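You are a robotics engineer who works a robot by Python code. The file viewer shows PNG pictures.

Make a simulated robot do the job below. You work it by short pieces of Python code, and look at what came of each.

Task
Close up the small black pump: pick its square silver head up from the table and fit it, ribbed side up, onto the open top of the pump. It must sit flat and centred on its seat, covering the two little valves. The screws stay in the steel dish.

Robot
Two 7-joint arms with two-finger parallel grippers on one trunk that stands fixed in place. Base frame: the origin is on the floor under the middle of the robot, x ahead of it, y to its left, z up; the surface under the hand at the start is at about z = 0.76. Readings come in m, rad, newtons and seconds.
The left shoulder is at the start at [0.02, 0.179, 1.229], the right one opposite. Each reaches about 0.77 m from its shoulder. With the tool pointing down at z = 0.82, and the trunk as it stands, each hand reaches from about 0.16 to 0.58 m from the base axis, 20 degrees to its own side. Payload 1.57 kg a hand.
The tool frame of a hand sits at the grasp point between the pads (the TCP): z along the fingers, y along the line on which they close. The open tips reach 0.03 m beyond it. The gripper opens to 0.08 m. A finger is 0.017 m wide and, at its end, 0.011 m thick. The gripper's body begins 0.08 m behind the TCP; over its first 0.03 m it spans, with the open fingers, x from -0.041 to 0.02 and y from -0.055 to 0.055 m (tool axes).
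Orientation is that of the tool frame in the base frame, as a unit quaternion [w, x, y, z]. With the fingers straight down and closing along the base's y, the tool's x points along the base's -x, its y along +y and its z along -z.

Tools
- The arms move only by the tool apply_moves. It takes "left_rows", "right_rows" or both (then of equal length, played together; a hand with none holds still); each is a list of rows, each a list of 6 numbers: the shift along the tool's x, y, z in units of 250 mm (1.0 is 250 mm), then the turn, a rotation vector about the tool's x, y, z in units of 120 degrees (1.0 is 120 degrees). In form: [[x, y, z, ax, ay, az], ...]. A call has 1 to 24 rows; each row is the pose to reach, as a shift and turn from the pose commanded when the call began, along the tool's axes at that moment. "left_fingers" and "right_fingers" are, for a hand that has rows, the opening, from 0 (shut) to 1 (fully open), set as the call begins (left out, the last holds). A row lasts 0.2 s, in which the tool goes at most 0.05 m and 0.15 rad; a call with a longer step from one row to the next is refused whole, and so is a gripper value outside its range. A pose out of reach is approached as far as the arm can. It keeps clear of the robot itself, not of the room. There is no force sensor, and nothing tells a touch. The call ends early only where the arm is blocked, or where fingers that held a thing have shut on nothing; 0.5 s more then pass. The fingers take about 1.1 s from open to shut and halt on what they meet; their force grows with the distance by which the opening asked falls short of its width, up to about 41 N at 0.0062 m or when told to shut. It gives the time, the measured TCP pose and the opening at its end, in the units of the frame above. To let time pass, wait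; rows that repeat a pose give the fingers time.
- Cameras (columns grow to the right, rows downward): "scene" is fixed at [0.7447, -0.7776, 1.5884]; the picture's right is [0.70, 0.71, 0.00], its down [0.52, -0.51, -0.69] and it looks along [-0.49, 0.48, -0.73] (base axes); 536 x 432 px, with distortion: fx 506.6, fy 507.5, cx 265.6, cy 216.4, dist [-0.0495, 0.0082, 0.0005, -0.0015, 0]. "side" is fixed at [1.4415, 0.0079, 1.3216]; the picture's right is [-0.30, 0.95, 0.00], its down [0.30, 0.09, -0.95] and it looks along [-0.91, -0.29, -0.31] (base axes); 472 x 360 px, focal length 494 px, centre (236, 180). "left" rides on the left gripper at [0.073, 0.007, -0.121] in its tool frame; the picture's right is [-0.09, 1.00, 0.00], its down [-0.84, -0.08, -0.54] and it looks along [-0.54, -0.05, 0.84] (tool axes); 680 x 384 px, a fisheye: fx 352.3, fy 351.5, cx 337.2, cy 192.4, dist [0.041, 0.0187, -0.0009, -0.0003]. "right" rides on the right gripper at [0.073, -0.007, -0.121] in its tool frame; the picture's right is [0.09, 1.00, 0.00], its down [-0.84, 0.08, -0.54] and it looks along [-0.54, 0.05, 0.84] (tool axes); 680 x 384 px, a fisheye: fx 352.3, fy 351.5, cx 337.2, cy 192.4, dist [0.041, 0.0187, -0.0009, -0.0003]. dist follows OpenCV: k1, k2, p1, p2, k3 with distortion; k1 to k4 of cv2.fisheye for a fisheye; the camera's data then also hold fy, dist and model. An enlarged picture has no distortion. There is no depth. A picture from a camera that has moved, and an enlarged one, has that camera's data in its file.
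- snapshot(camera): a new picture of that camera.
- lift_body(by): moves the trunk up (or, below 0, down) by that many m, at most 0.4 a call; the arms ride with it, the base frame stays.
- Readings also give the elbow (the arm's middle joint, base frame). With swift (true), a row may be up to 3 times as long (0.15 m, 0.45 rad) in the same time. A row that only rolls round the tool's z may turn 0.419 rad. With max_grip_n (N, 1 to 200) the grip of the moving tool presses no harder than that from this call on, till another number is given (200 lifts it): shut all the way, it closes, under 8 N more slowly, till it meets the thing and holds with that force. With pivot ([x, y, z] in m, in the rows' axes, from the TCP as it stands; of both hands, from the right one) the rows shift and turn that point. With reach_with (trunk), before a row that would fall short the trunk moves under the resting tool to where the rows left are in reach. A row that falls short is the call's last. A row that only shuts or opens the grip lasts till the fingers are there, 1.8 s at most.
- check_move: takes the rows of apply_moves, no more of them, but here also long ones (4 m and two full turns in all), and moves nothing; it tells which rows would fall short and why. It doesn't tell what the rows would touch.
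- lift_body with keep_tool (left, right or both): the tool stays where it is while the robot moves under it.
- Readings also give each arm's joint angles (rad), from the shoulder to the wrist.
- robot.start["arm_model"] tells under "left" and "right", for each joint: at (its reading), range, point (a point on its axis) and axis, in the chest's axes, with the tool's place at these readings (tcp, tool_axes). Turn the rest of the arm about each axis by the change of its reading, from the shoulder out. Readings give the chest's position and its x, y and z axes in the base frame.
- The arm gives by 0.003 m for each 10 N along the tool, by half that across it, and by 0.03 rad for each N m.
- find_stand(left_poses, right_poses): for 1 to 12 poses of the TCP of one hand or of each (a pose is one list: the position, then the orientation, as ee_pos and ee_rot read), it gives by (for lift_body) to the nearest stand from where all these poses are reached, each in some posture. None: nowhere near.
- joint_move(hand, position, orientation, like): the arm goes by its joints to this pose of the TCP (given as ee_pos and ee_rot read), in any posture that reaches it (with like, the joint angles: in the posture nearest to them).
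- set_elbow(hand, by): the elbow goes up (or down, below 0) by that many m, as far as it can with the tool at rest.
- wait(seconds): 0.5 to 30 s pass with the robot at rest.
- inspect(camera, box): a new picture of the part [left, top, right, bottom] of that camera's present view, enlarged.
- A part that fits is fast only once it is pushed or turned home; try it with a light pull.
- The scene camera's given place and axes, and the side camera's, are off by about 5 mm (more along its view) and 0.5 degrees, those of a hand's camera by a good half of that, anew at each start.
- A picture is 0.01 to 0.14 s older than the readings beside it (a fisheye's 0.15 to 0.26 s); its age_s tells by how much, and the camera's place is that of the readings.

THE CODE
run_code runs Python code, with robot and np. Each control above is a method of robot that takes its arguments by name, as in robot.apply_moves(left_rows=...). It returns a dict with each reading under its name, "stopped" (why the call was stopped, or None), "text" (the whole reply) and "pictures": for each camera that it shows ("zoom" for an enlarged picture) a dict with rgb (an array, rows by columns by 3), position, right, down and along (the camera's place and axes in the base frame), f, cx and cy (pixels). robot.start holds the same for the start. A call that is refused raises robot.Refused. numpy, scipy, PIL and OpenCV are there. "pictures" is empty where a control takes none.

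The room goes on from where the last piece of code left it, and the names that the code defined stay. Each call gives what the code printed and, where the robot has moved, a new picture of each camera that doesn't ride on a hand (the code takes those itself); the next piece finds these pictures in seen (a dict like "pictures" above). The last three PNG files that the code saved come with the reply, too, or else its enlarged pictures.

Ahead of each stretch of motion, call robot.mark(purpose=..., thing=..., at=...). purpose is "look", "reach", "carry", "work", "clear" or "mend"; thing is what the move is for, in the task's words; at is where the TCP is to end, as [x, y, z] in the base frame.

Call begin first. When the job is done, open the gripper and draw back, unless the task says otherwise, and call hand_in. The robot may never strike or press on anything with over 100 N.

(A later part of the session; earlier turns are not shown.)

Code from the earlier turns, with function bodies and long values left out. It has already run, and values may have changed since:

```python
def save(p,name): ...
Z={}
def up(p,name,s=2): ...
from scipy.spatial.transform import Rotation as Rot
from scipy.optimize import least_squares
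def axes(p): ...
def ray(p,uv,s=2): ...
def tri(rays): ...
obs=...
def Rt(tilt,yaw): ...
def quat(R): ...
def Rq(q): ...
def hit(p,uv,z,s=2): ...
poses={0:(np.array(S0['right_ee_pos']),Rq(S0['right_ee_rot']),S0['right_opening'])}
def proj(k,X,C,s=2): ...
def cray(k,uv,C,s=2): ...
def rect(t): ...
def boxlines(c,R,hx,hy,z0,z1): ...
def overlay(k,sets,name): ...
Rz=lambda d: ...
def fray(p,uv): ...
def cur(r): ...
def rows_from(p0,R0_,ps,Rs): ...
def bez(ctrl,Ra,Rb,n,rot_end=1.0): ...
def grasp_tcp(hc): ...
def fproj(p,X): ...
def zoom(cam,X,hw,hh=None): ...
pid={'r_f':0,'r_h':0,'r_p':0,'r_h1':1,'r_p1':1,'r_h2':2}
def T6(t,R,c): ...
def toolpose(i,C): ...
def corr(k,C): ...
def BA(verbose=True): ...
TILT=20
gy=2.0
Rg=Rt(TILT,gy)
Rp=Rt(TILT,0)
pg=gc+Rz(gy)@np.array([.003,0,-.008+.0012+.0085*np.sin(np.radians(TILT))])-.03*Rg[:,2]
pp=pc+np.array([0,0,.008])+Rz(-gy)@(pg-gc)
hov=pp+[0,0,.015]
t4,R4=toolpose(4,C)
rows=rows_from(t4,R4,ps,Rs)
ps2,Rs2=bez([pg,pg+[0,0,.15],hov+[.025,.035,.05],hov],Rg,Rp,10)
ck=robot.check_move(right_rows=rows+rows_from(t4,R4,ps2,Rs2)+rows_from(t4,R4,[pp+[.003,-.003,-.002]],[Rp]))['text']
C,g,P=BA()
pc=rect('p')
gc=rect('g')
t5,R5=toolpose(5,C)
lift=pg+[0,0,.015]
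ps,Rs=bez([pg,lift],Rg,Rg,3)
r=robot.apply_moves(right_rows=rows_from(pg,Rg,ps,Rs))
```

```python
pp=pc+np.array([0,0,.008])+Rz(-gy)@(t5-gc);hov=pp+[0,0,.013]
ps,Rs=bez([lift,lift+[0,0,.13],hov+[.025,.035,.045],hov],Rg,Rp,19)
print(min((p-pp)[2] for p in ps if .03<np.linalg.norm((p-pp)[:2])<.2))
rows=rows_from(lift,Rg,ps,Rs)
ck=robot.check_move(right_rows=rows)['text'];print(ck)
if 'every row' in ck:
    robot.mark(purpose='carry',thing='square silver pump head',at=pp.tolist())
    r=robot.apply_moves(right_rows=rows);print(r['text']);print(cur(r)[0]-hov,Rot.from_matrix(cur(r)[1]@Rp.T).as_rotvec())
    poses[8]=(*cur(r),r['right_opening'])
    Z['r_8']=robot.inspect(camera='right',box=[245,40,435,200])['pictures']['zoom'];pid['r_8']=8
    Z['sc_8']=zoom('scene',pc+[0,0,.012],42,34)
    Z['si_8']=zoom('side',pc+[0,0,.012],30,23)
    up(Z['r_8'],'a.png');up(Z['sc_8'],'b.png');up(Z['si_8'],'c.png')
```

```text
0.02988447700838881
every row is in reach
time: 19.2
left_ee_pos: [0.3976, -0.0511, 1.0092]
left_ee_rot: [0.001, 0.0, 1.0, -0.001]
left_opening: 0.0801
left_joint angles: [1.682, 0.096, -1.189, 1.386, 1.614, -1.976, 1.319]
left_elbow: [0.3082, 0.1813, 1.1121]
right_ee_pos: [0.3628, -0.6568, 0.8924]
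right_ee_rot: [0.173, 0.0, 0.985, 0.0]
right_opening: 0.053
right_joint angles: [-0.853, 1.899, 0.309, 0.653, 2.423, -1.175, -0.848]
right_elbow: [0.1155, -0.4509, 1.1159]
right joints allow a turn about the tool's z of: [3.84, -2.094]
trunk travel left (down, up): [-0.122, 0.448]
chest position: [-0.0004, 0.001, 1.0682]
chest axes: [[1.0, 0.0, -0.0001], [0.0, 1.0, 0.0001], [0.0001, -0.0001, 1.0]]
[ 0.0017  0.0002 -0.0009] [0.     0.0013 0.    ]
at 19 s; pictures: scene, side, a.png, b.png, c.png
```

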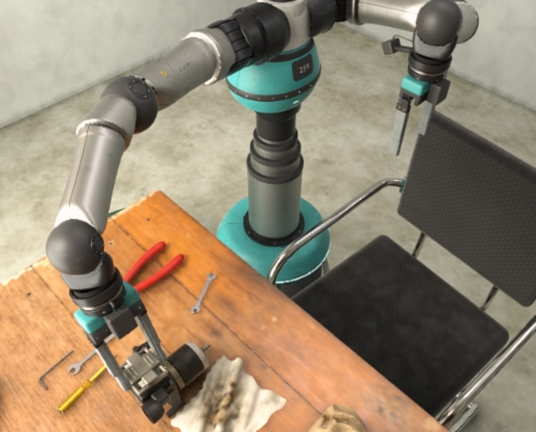

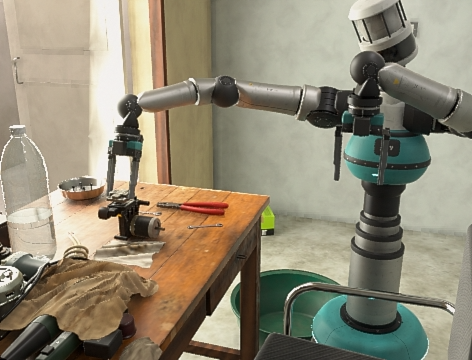

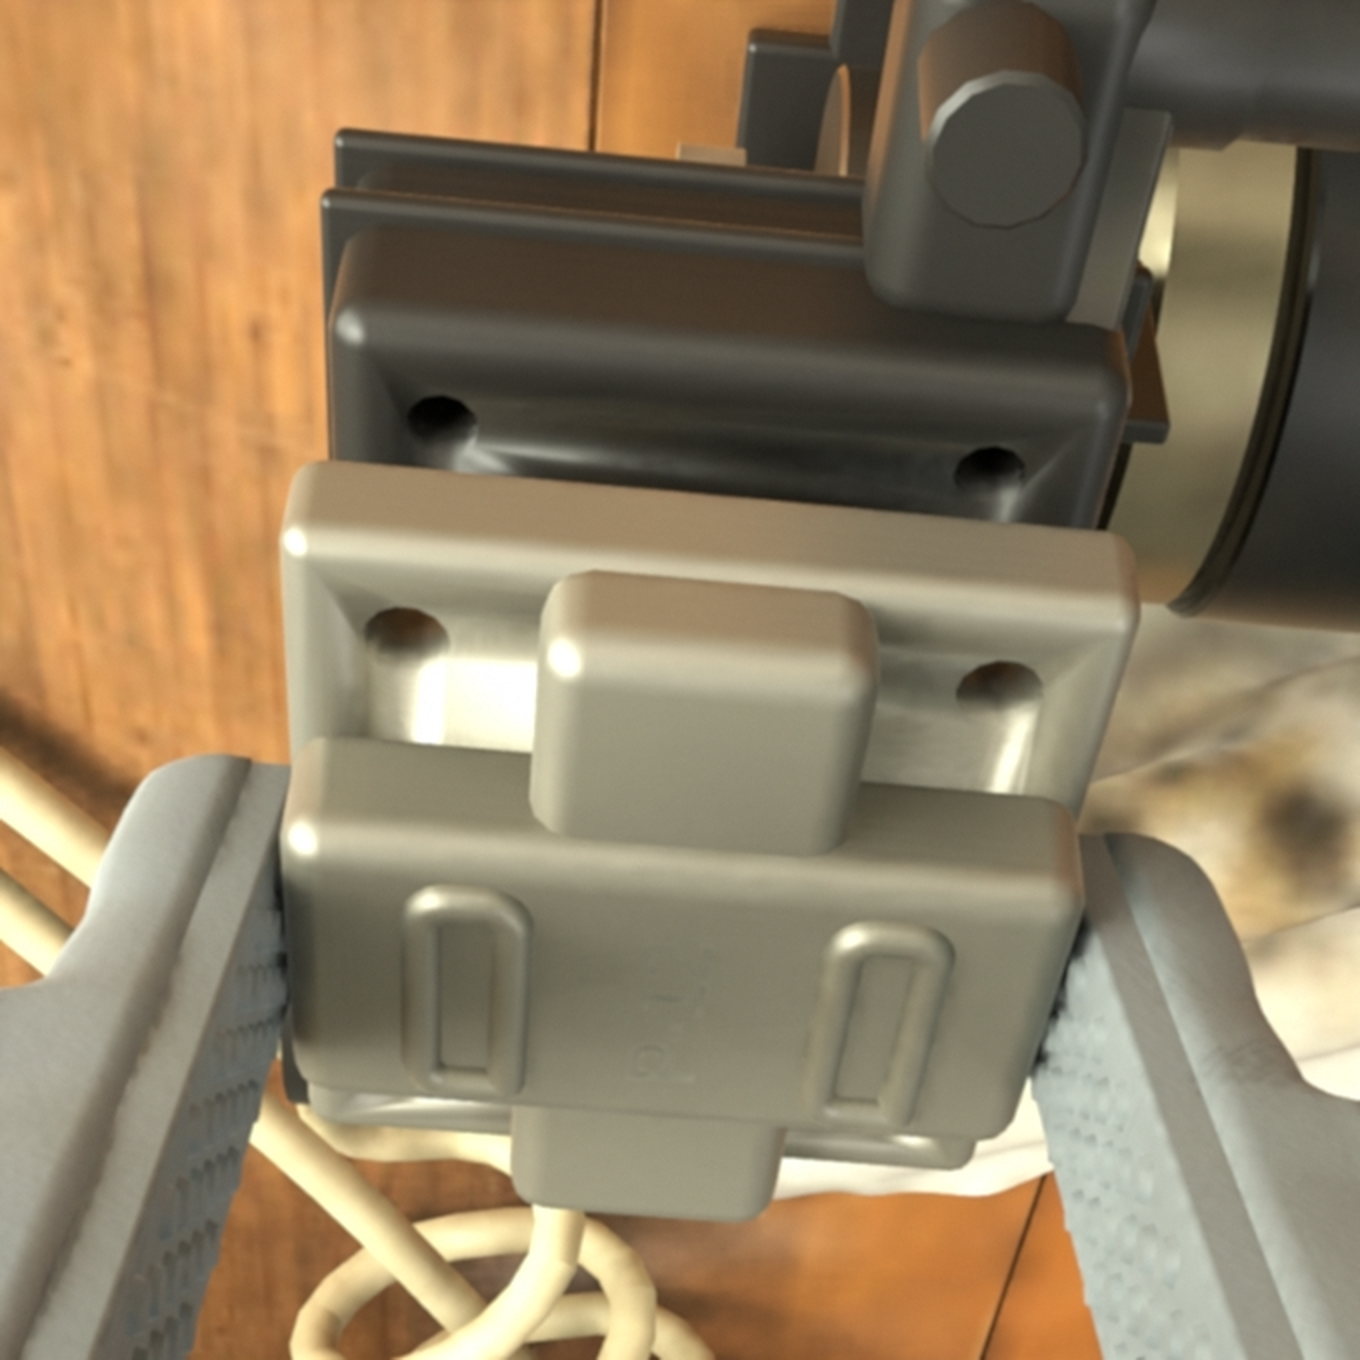

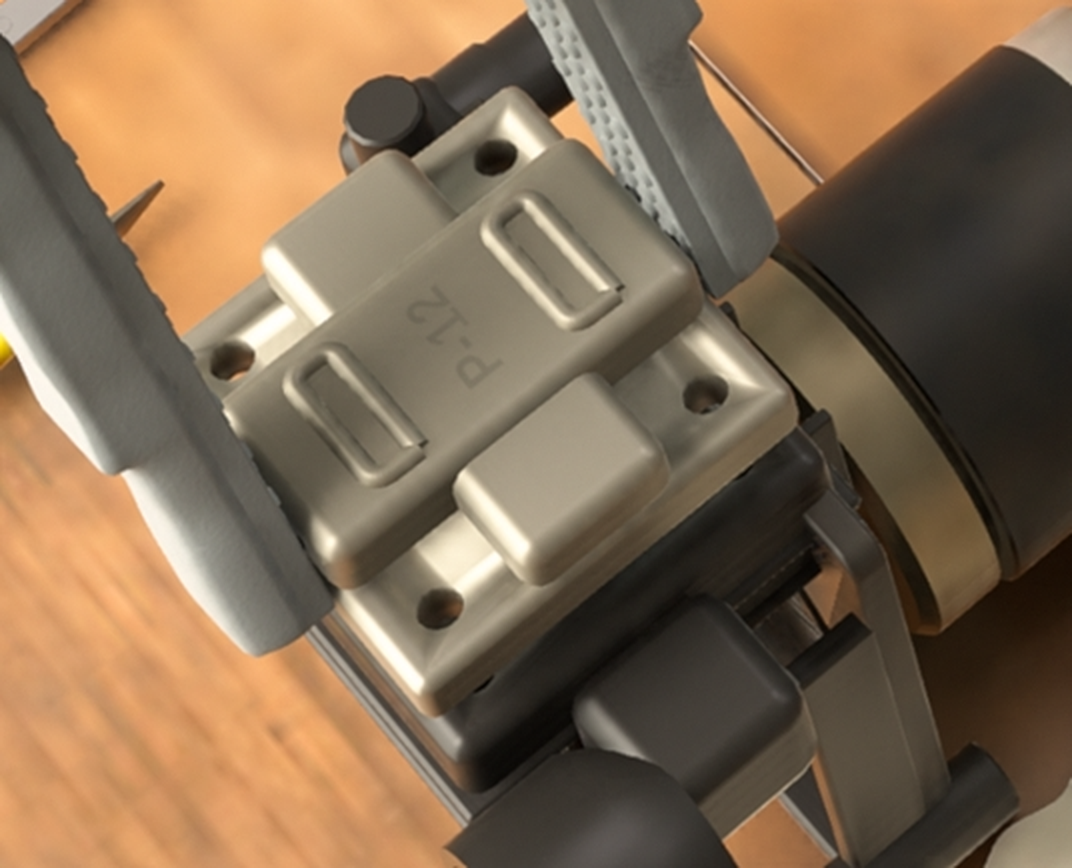

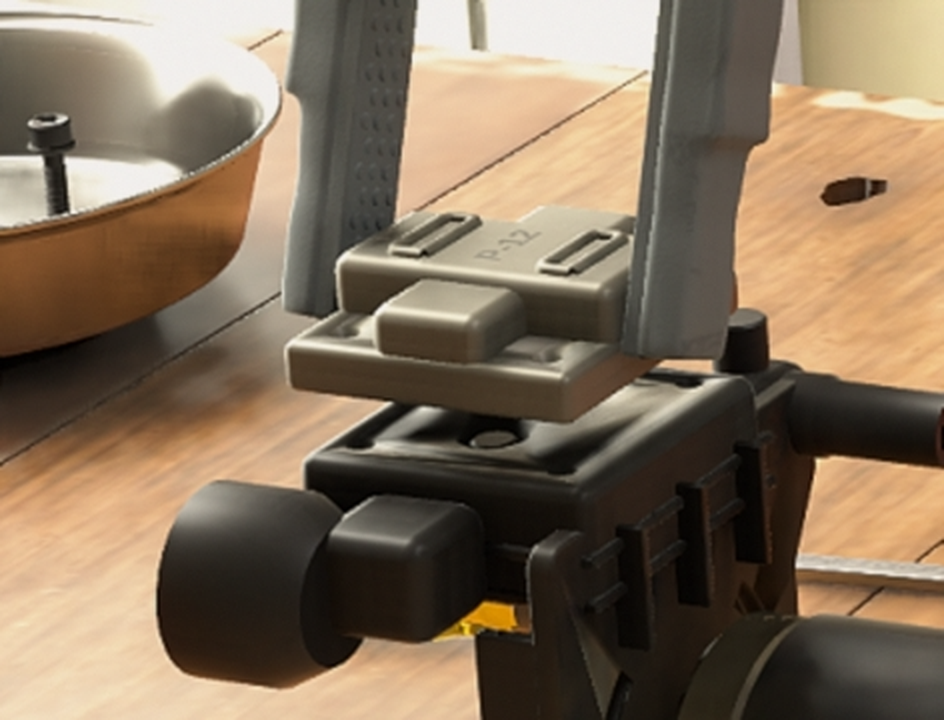

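```python
obs['r_8']=dict(p0=(442,419),p1=(990,470),k=(1006,152),e0=(406,634),e1=(1000,688))
obs['sc_8']=dict(e0=(232,362),e1=(495,158),e2=(705,394),e3=(440,608),k=(383,112))
obs['si_8']=dict(e3=(344,333),e2=(545,358),k=(738,319))
C,g,P=BA();pc=rect('p');ec=rect('e')
HH=np.array([[-.0215,-.019,0],[-.0215,.019,0],[.0215,.019,0],[.0215,-.019,0]])
def fitrect(t,ob=None):
    ob=ob or obs
    def f(x):
        Q=x[:3]+Rot.from_rotvec(x[3:]).apply(HH)
        return np.concatenate([proj(k,Q[int(n[1])],C)-uv for k,o in ob.items() for n,uv in o.items() if n[0]==t])
    s=least_squares(f,np.r_[pc,0,0,0],x_scale=.001);print(t,s.x[:3],np.degrees(s.x[3:]),np.abs(s.fun).max());return s.x
xp=fitrect('p');xe=fitrect('e');print('offset',xe[:3]-xp[:3]-[0,0,.008])
```

```text
r_h max 1.2; l_h max 1.5; sc_h max 1.4; si_h max 2.2; r_p max 2.1; sc_p max 1.7; si_p max 3.5; r_f max 4.2; sc_f max 1.3; si_f max 2.6; r_h2 max 2.7; sc_h2 max 2.3; si_h2 max 2.7; r_h1 max 0.5; r_p1 max 0.7; r_g max 0.6; sc_g max 0.7; si_g max 0.9; r_h3 max 0.1; sc_h3 max 0.7; si_h3 max 0.6; r_g5 max 3.3; sc_g5 max 2.3; si_g5 max 3.0; r_8 max 2.1; sc_8 max 2.8; si_8 max 1.6; 
cost 49.69944343378785 g [-0.0004  0.0009  0.0002]
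sc [ 0.0069  0.001   0.0103 -0.0062 -0.002  -0.0043]
si [-0.0031  0.0001 -0.0011 -0.0035 -0.0018 -0.0019]
r [ 0.0001  0.0019 -0.0051  0.0008 -0.0024 -0.0022]
l [-0.0022  0.0004 -0.0034 -0.0013 -0.0037  0.0005]
t0 [-0.0006 -0.0002  0.0002  0.0004  0.0003  0.0004]
t2 [-0.0001  0.0006 -0.0011  0.0007 -0.0016  0.0004]
t1 [ 0.0006 -0.0001  0.0003  0.0005  0.0023 -0.0002]
t3 [ 0.0001 -0.0004  0.0001  0.0001 -0.     -0.0001]
t4 [-0.      0.0001  0.0002  0.0001 -0.0001  0.0005]
t5 [-0.0001  0.0004  0.0016 -0.0024 -0.0005  0.0006]
t6 [ 0. -0. -0. -0. -0.  0.]
t8 [-0.0002 -0.0002 -0.0013 -0.0016 -0.0008  0.0004]
p [ 0.3673 -0.6564  0.848 ] ex [0.0431 0.0001 0.0004] ey [-0.0001  0.0381 -0.0001] yaw 0.07058490170819406 0.10281219400310367
e [ 0.3682 -0.6571  0.8687] ex [ 0.0425 -0.0002 -0.0008] ey [-0.      0.038   0.0001] yaw -0.2766161201008907 0.05457551372476694
p [ 0.3673 -0.6564  0.848 ] [-0.1257 -0.5567  0.0793] 2.6134772886075552
e [ 0.3683 -0.657   0.8689] [ 0.1315  0.9238 -0.1457] 3.6672894609216655
offset [ 0.001  -0.0006  0.0129]
at 19 s; pictures: none, as the robot has not moved
```

```python
t8,R8=cur(r)
seat=t8+np.array([-.001,.0006,-.0138])
robot.mark(purpose='carry',thing='square silver pump head',at=seat.tolist())
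ps,Rs=bez([t8,seat+[0,0,.007],seat],Rp,Rp,5)
r=robot.apply_moves(right_rows=rows_from(t8,Rp,ps,Rs));print(r['stopped'],r['right_opening'],cur(r)[0]-seat,Rot.from_matrix(cur(r)[1]@Rp.T).as_rotvec())
poses[9]=(*cur(r),r['right_opening'])
Z['r_9']=robot.inspect(camera='right',box=[245,40,435,200])['pictures']['zoom'];pid['r_9']=9
Z['sc_9']=zoom('scene',pc+[0,0,.012],42,34)
Z['si_9']=zoom('side',pc+[0,0,.008],22,17)
up(Z['r_9'],'a.png');up(Z['sc_9'],'b.png');up(Z['si_9'],'c.png')
```

```text
None 0.053 [-0.0011  0.0004  0.0021] [-0.0016 -0.0026 -0.0023]
at 20 s; pictures: scene, side, a.png, b.png, c.png
```

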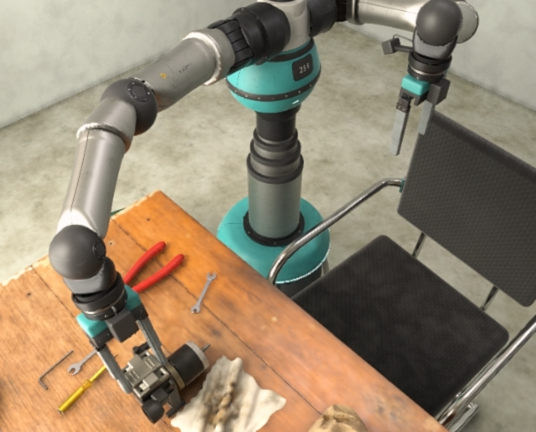

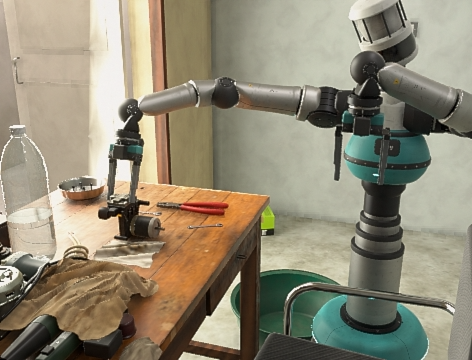

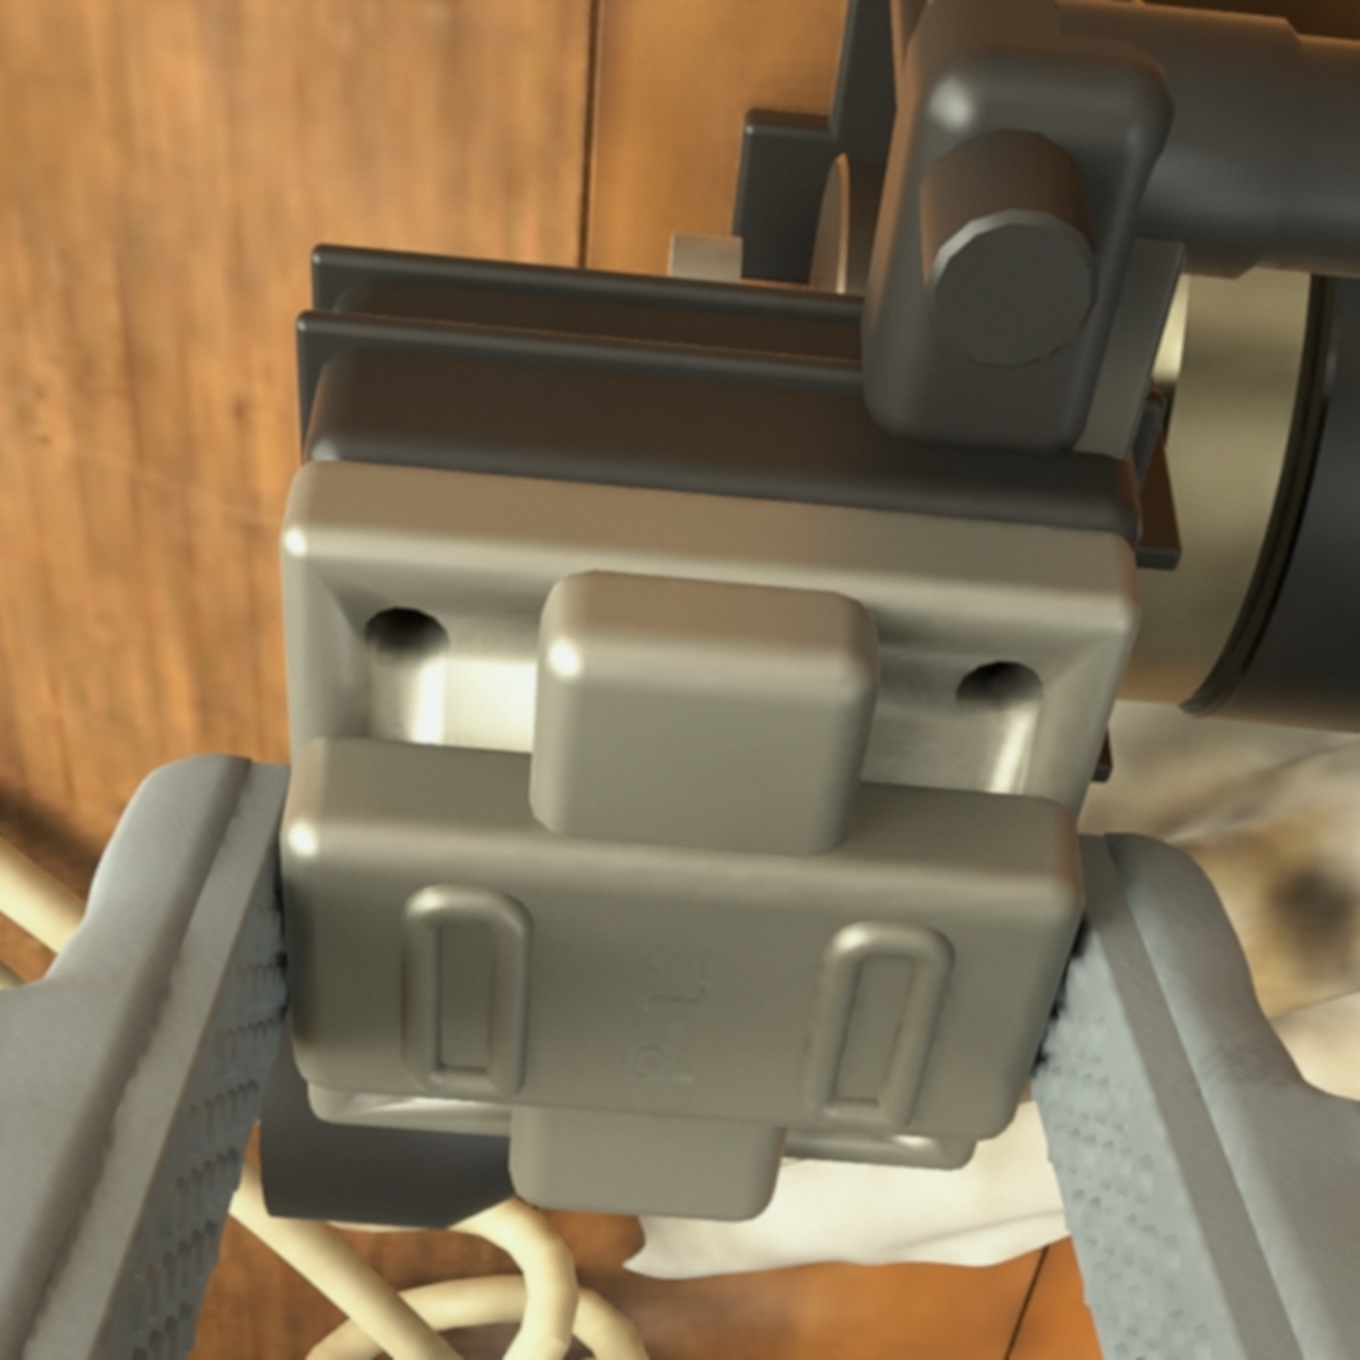

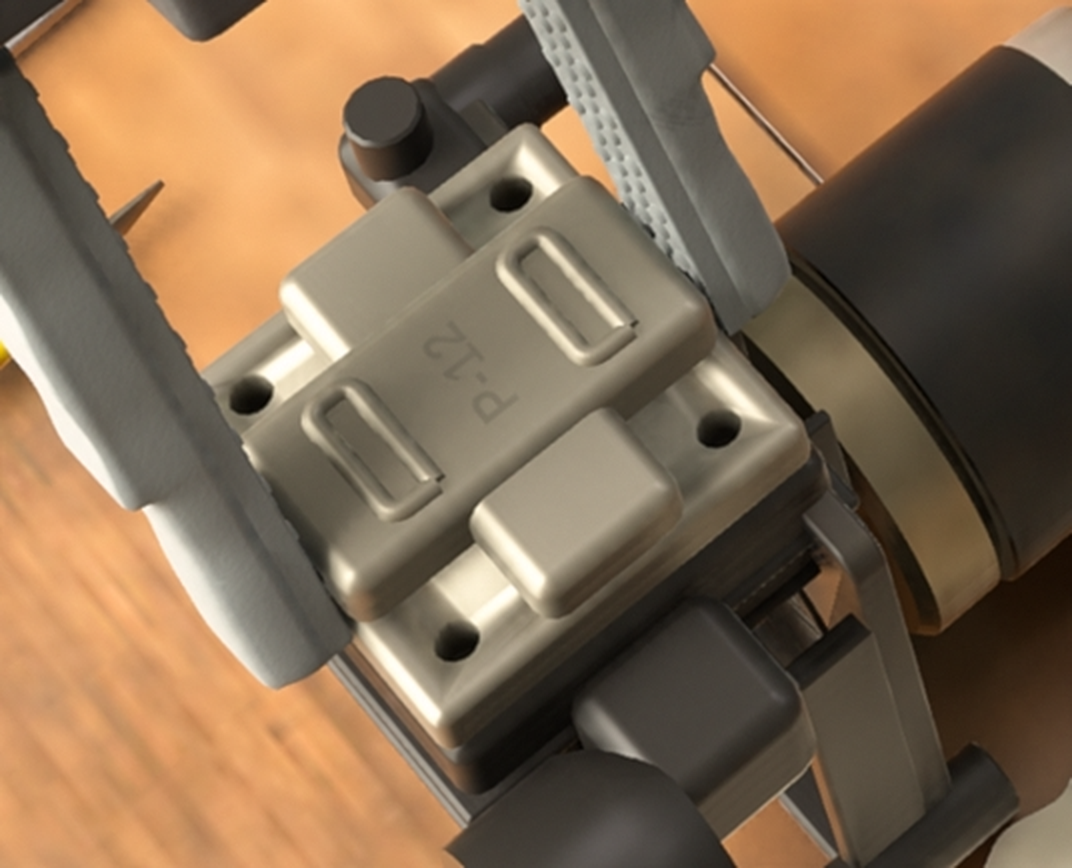

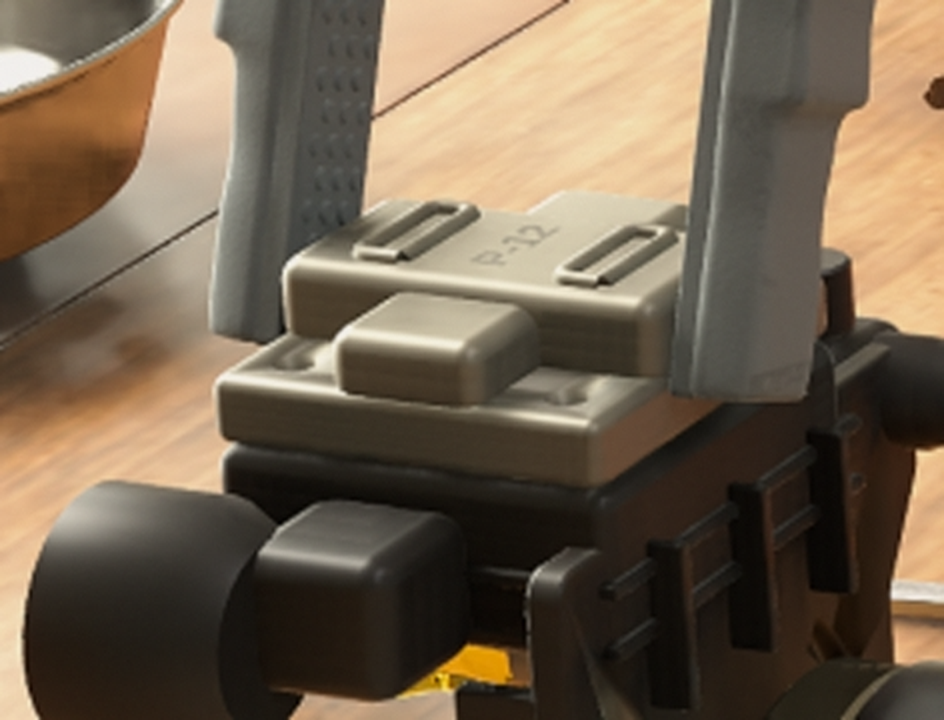

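```python
obs['r_9']=dict(k=(1012,288),d0=(406,634),d1=(1000,688),m=(318,250),n=(304,317))
obs['r_8'].update(m=(341,133),n=(328,195))
obs['r_p'].update(m=(391,259),n=(321,282))
obs['sc_9']=dict(d0=(251,396),d1=(511,194),d2=(719,428),d3=(456,641),k=(383,112))
obs['si_9']=dict(d3=(295,360),d2=(568,395))
C,g,P=BA(False);pc=rect('p');dc=rect('d')
xp=fitrect('p');xe=fitrect('e');xd=fitrect('d');print('offset',xd[:3]-xp[:3]-[0,0,.008],'moved',xd[:3]-xe[:3])
sets=[(boxlines(xp[:3],np.eye(3),.029,.0265,0,.008),(0,255,0))]
overlay('si_9',sets,'a.png');overlay('sc_9',sets,'b.png')
for i in range(4):print(proj('sc_9',xp[:3]+HH[i]+[0,0,.008],C)-obs['sc_9']['d%d'%i])
```

```text
p [ 0.3672 -0.6562  0.848 ] ex [0.043  0.     0.0004] ey [-0.0001  0.038  -0.0001] yaw 0.03980829569874408 0.08665270531601081
d [ 0.3669 -0.6563  0.857 ] ex [0.0431 0.0001 0.0006] ey [ 0.      0.0381 -0.    ] yaw 0.1209541802812317 -0.05450989036886743
p [ 0.3672 -0.6562  0.8479] [-0.1037 -0.5346  0.0567] 2.1633679219967235
e [ 0.3682 -0.6568  0.8688] [ 0.1079  0.9538 -0.1739] 3.6894540249272723
d [ 0.3668 -0.6563  0.8569] [ 0.0331 -0.7072  0.0266] 1.4038987737448565
offset [-0.0004 -0.0002  0.001 ] moved [-0.0014  0.0005 -0.0119]
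[4.272  4.1129]
[3.6108 4.6769]
[3.4043 4.8936]
[4.8568 4.6338]
at 20 s; pictures: a.png, b.png
```

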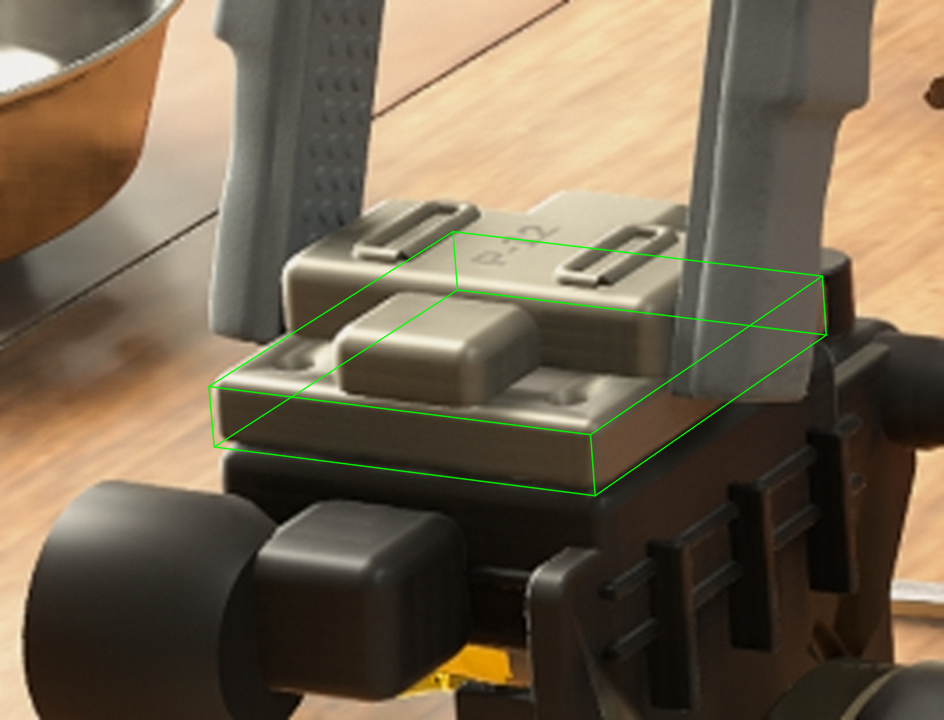

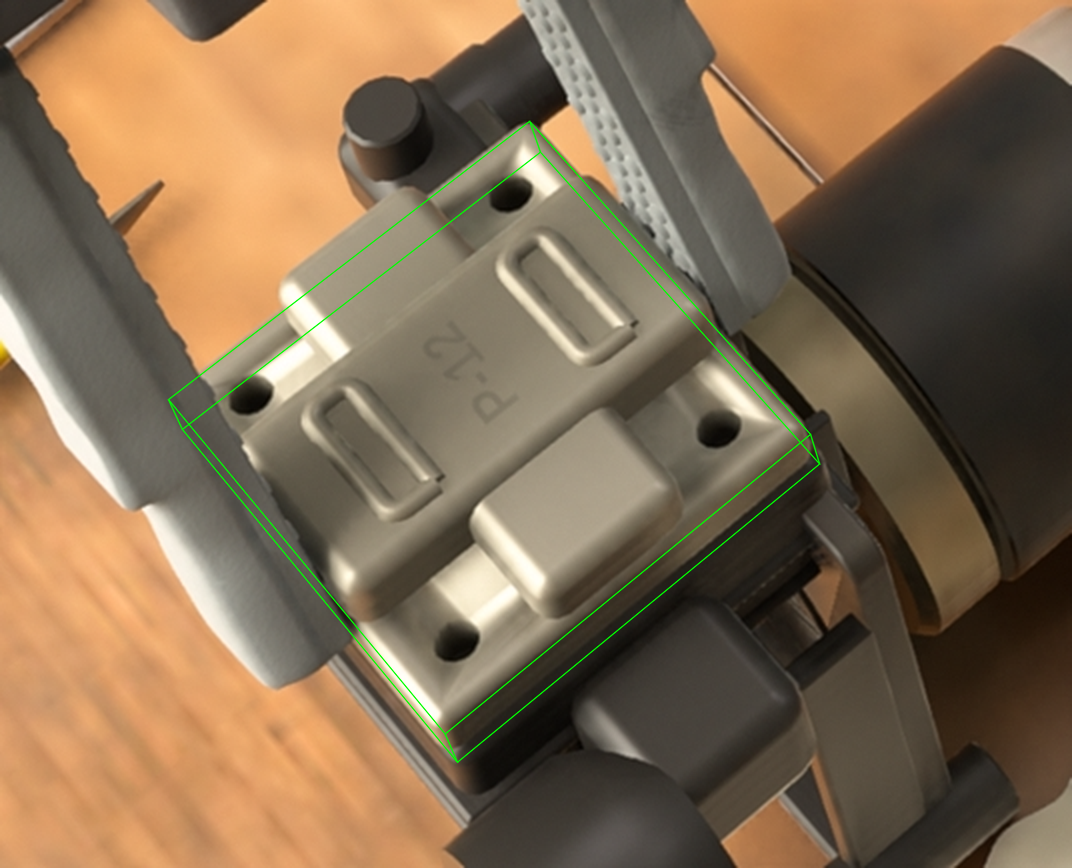

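```python
t9=cur(r)[0];dv=np.array([.0002,.0001,-.0013])
robot.mark(purpose='work',thing='square silver pump head',at=(t9+dv).tolist())
r=robot.apply_moves(right_rows=rows_from(t9,Rp,[t9+dv/2,t9+dv],[Rp,Rp]));print(r['stopped'],r['right_opening'],cur(r)[0]-t9,Rot.from_matrix(cur(r)[1]@Rp.T).as_rotvec())
Z['r_10']=robot.inspect(camera='right',box=[245,40,435,200])['pictures']['zoom']
Z['sc_10']=zoom('scene',pc+[0,0,.012],42,34)
Z['si_10']=zoom('side',pc+[0,0,.008],22,17)
for a_,b_ in [('sc_9','sc_10'),('si_9','si_10')]: print([(Z[a_][q],Z[b_][q]) for q in ('f','cx','cy')])
up(Z['r_10'],'a.png');up(Z['sc_10'],'b.png');up(Z['si_10'],'c.png')
```

```text
None 0.053 [0.     0.0001 0.    ] [-0.002  -0.0026 -0.0003]
[(3166.8, 3166.8), (1008.4, 1001.9), (-773.9, -773.9)]
[(5236.4, 5236.4), (1474.8, 1474.8), (-42.4, -42.4)]
at 21 s; pictures: scene, side, a.png, b.png, c.png
```

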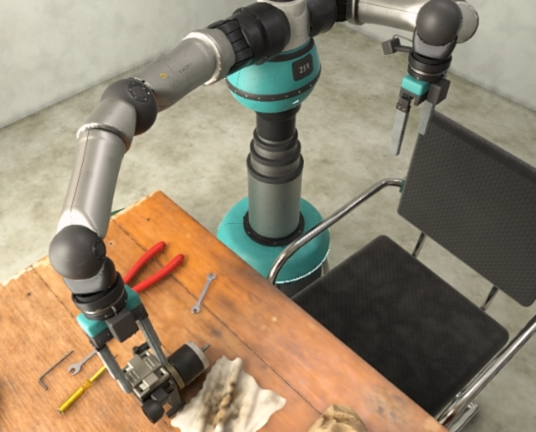

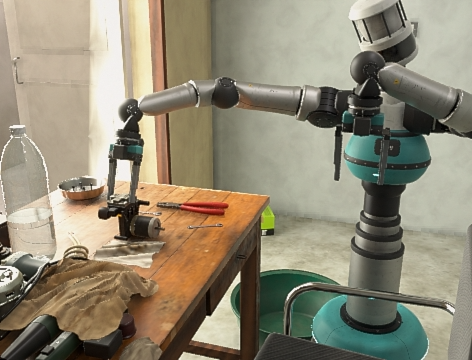

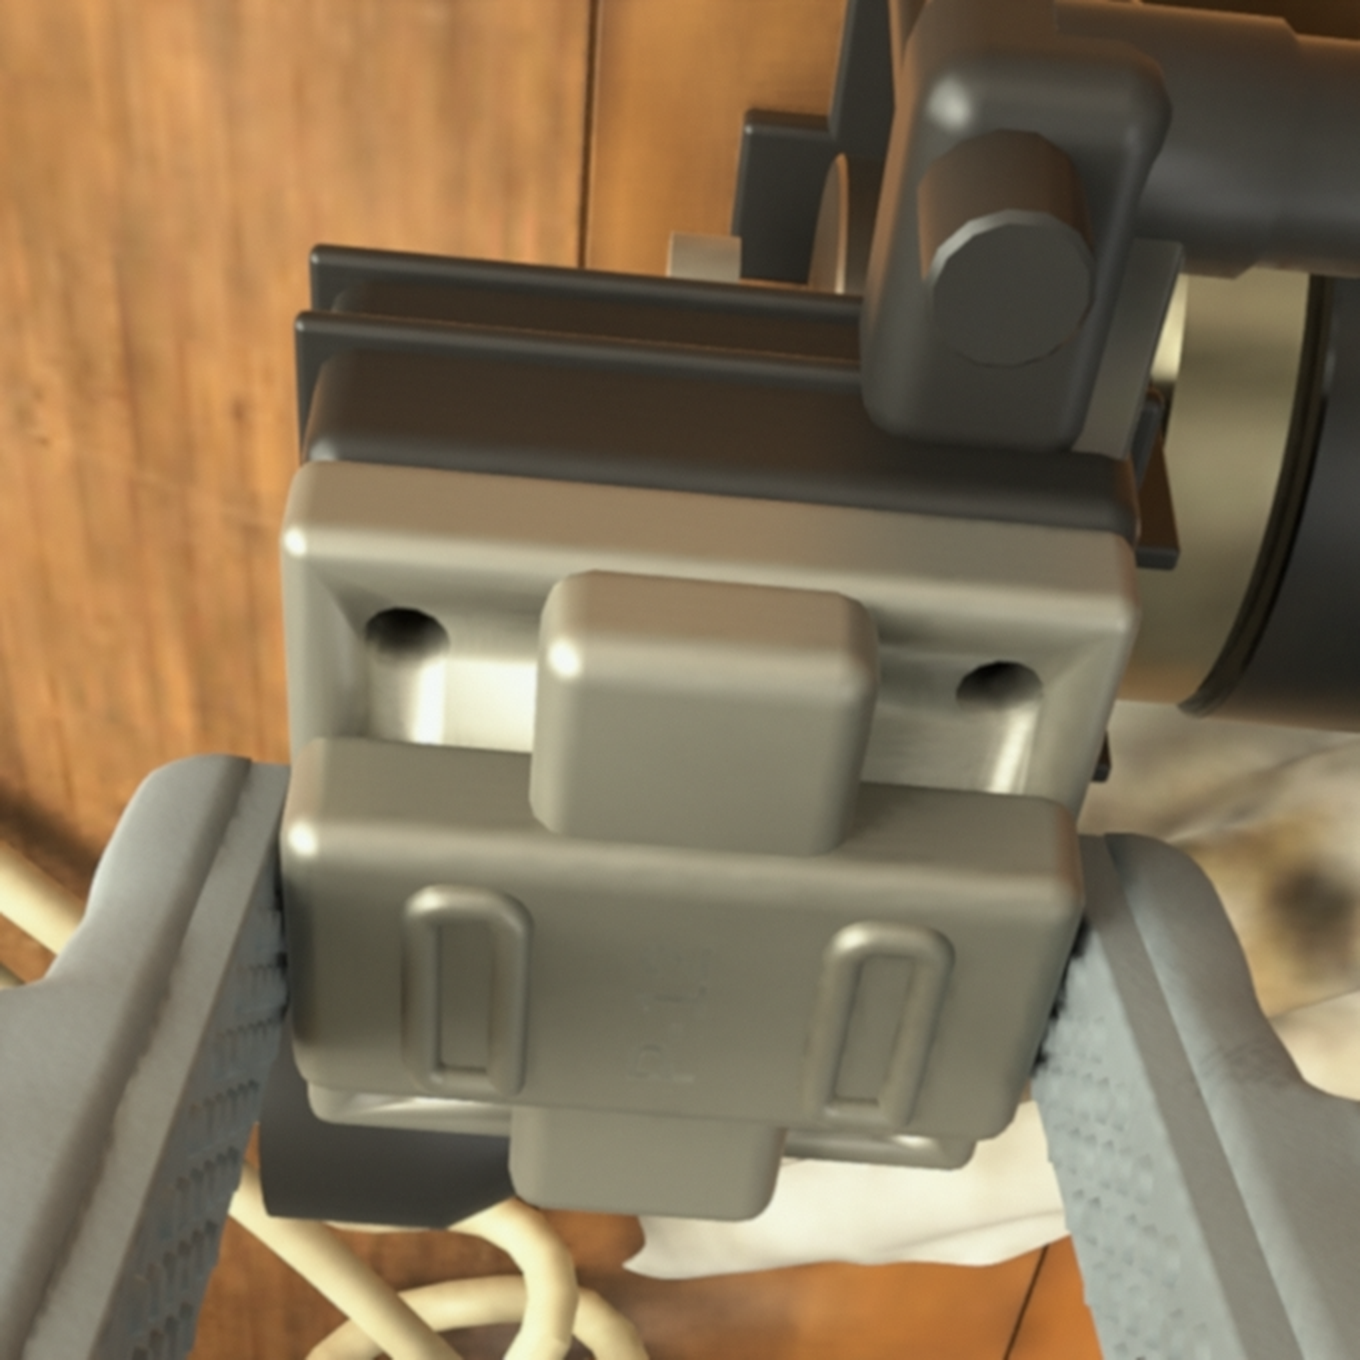

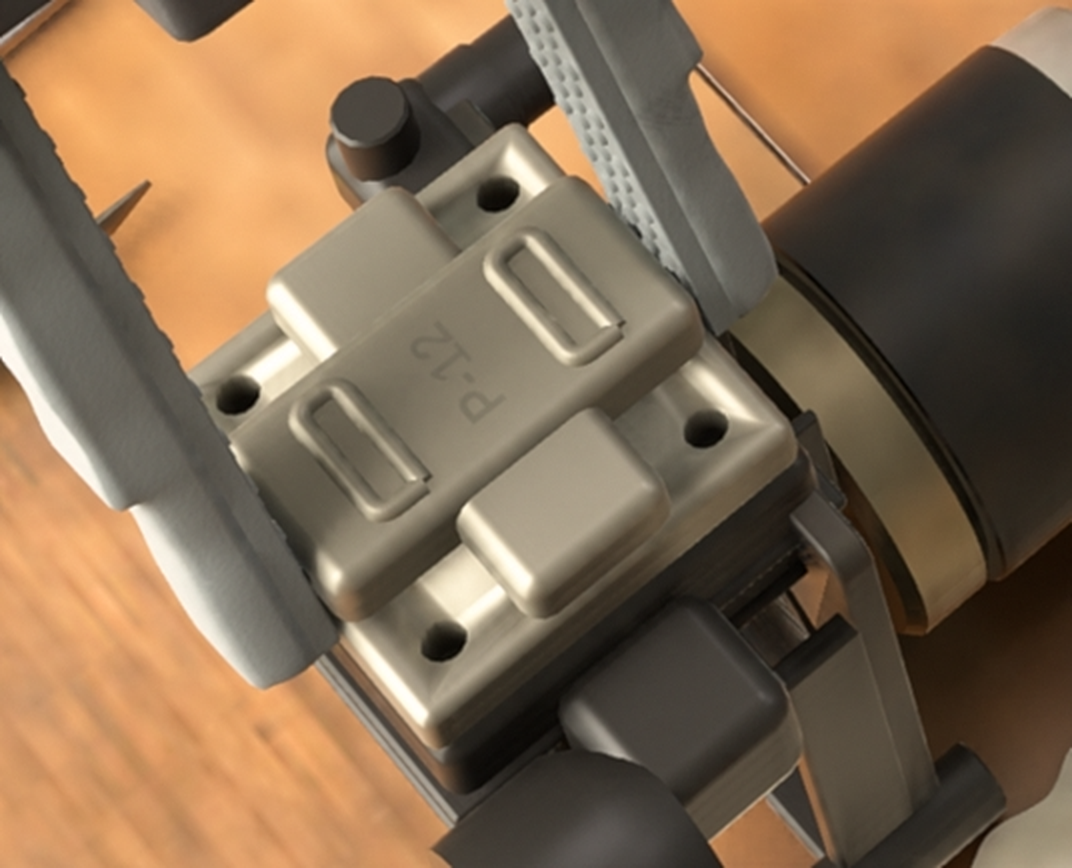

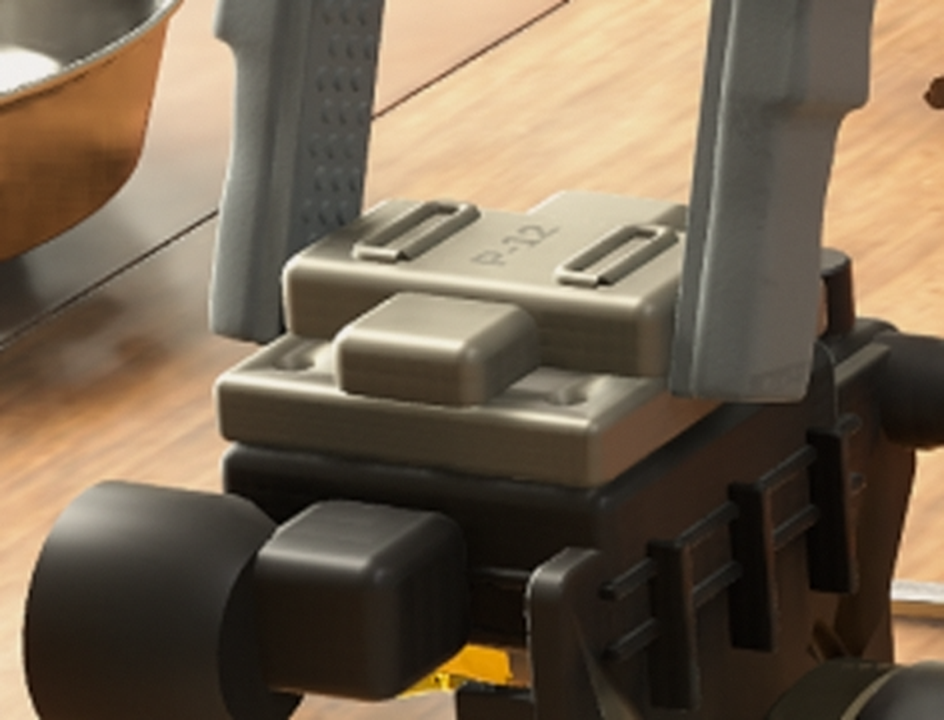

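```python
t10=cur(r)[0];away=t10+np.array([-.03,.05,.11])
robot.mark(purpose='clear',thing='square silver pump head',at=away.tolist())
r=robot.apply_moves(right_rows=rows_from(t10,Rp,[t10+[0,0,.0015],t10+[0,0,.002]],[Rp,Rp]),right_fingers=1);print(r['stopped'],r['right_opening'],cur(r)[0]-t10)
Z['r_11']=robot.inspect(camera='right',box=[245,40,435,200])['pictures']['zoom']
Z['sc_11']=zoom('scene',pc+[0,0,.012],42,34)
Z['si_11']=zoom('side',pc+[0,0,.008],22,17)
up(Z['r_11'],'a.png');up(Z['sc_11'],'b.png');up(Z['si_11'],'c.png')
```

```text
None 0.0801 [ 0.0002 -0.0005 -0.001 ]
at 22 s; pictures: scene, side, a.png, b.png, c.png
```

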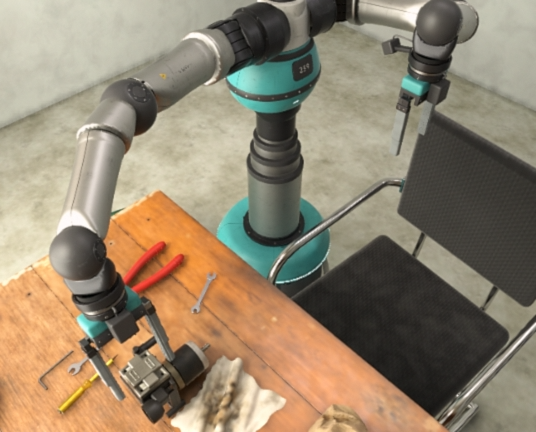

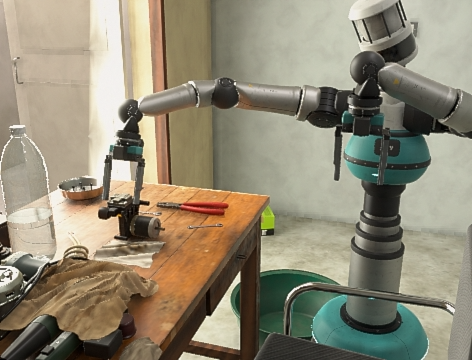

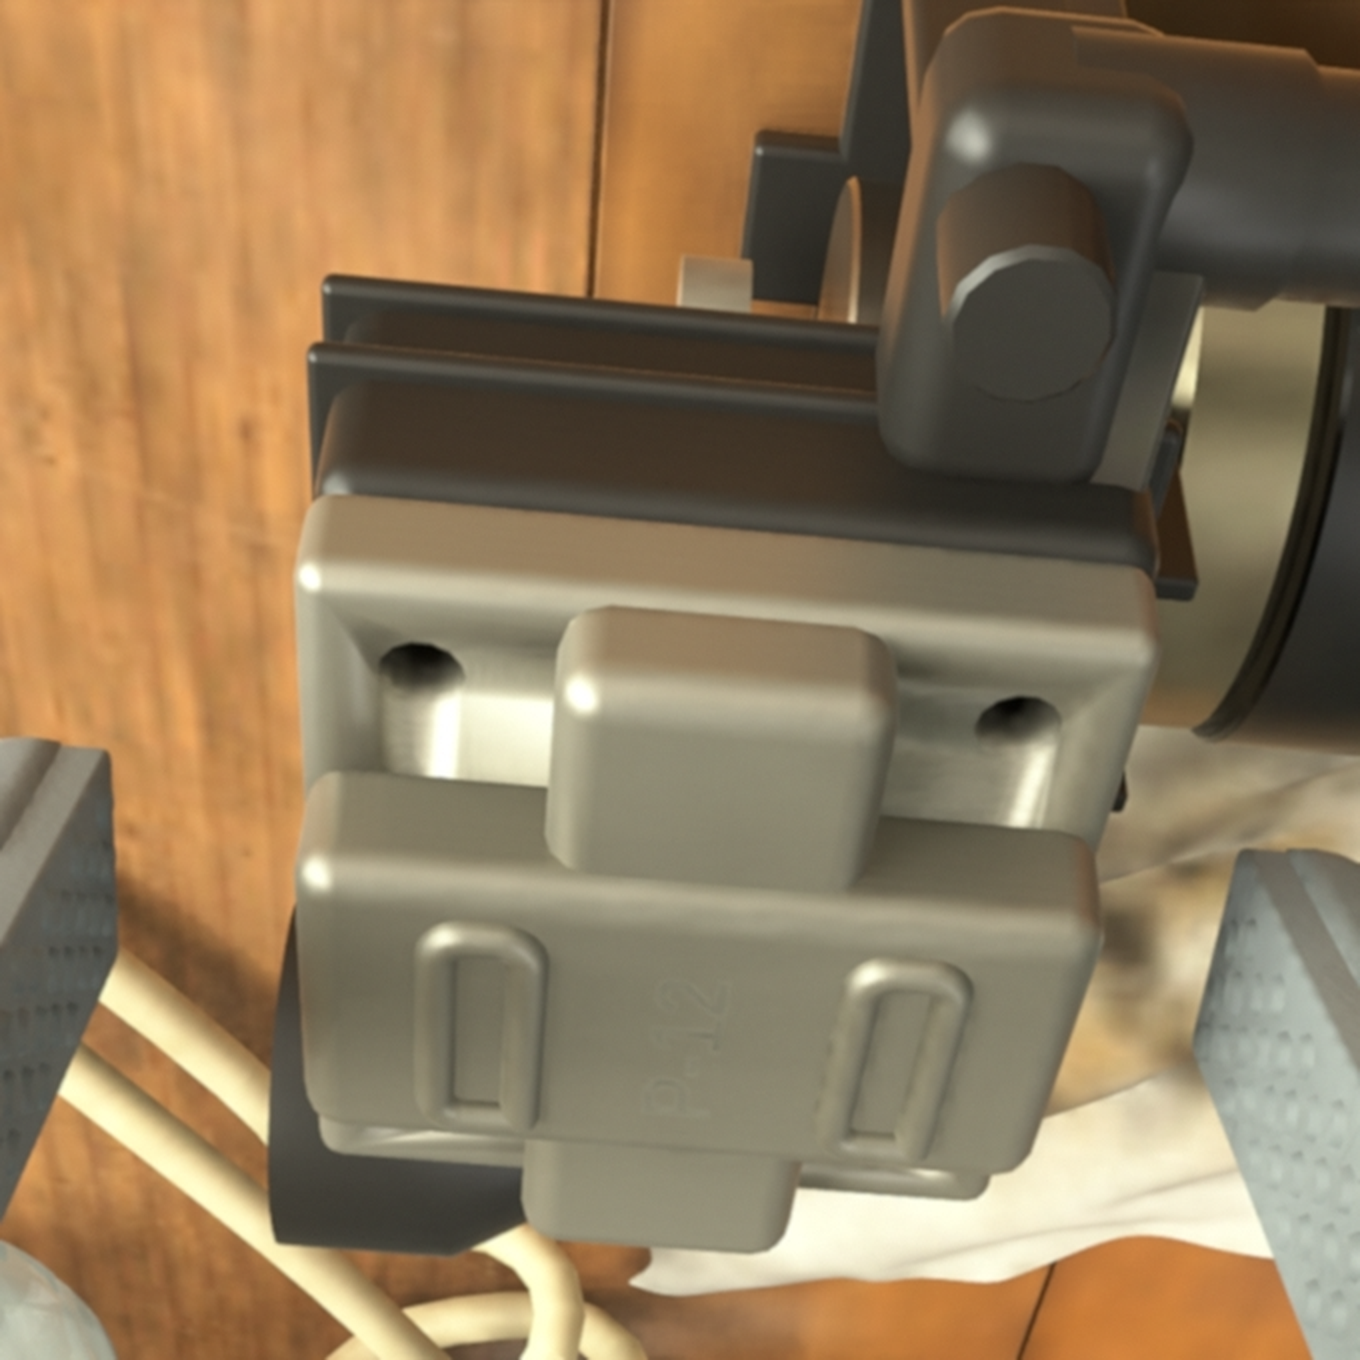

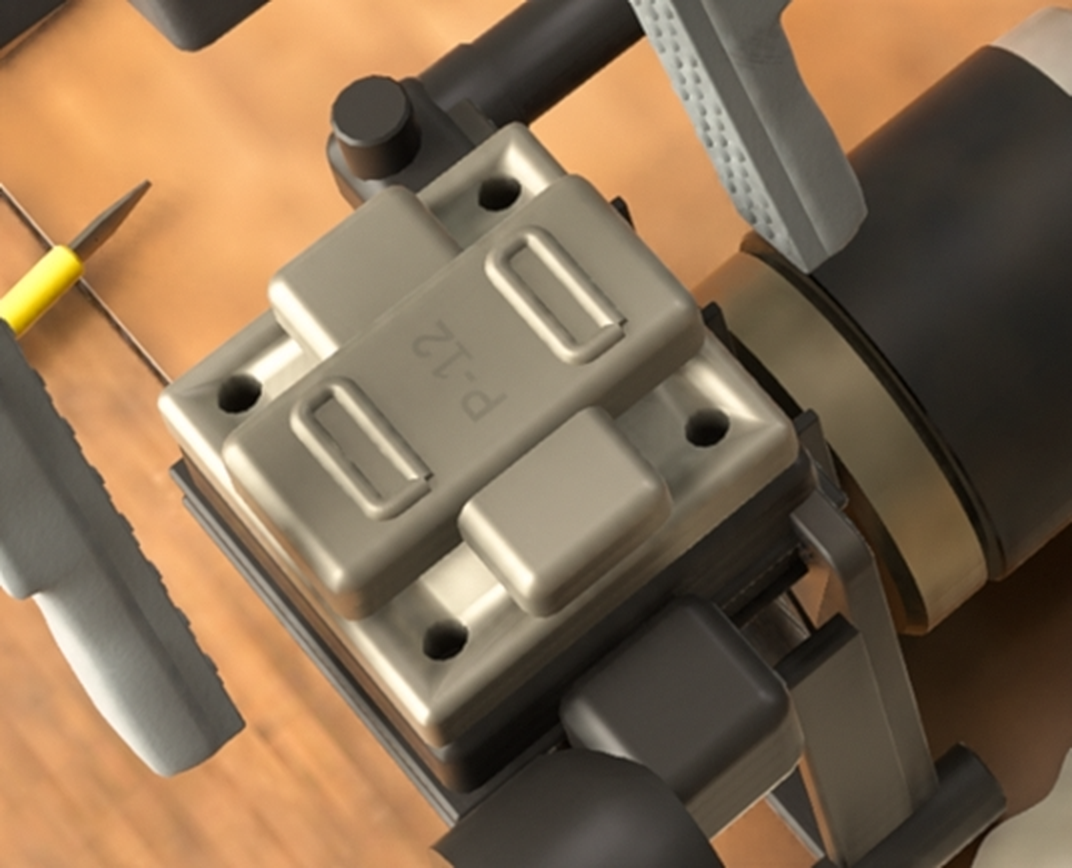

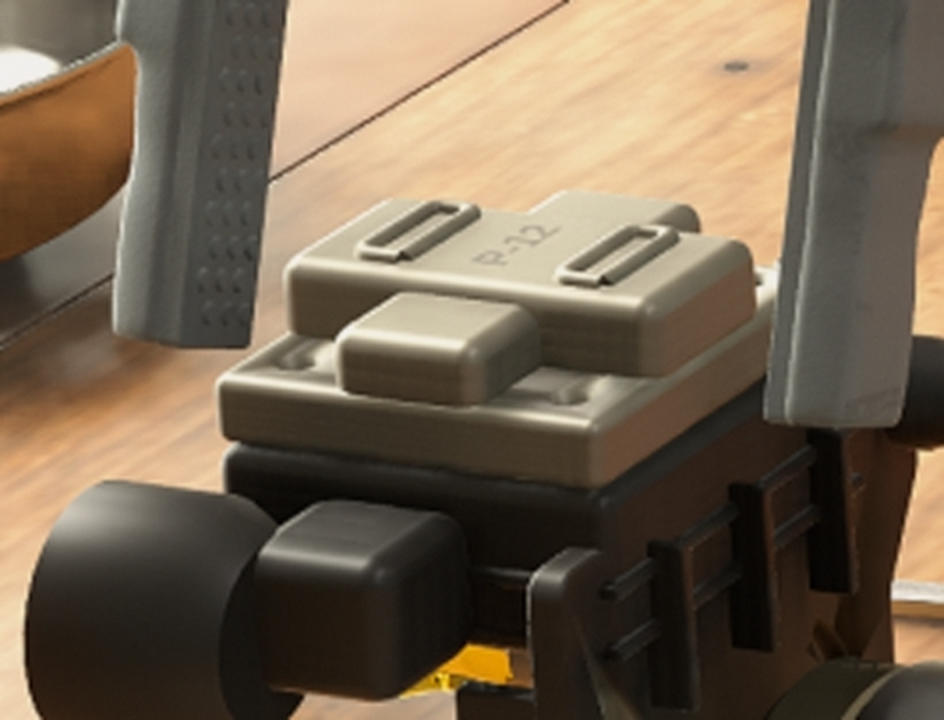

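```python
t11=cur(r)[0]
ps,Rs=bez([t11,t11+[0,0,.05],t11+[-.005,0,.085],away],Rp,Rp,7)
rows=rows_from(t11,Rp,ps,Rs);ck=robot.check_move(right_rows=rows)['text'];print(ck)
if 'every row' in ck:
    robot.mark(purpose='clear',thing='square silver pump head',at=away.tolist())
    r=robot.apply_moves(right_rows=rows);print(r['stopped'],r['right_ee_pos'])
Z['sc_12']=zoom('scene',pc+[0,0,.012],42,34)
Z['si_12']=robot.inspect(camera='side',box=[52,168,168,250])['pictures']['zoom']
Z['si_13']=zoom('side',pc+[0,0,.008],22,17)
up(Z['sc_12'],'a.png');up(Z['si_12'],'b.png');up(Z['si_13'],'c.png')
print([proj('sc_12',xp[:3]+HH[i]+[0,0,.009],C) for i in range(4)])
```

```text
every row is in reach
None [0.3305, -0.6057, 0.989]
[array([240.6033, 396.3568]), array([500.2224, 194.8196]), array([708.177 , 429.1553]), array([446.3432, 642.0136])]
at 24 s; pictures: scene, side, a.png, b.png, c.png
```

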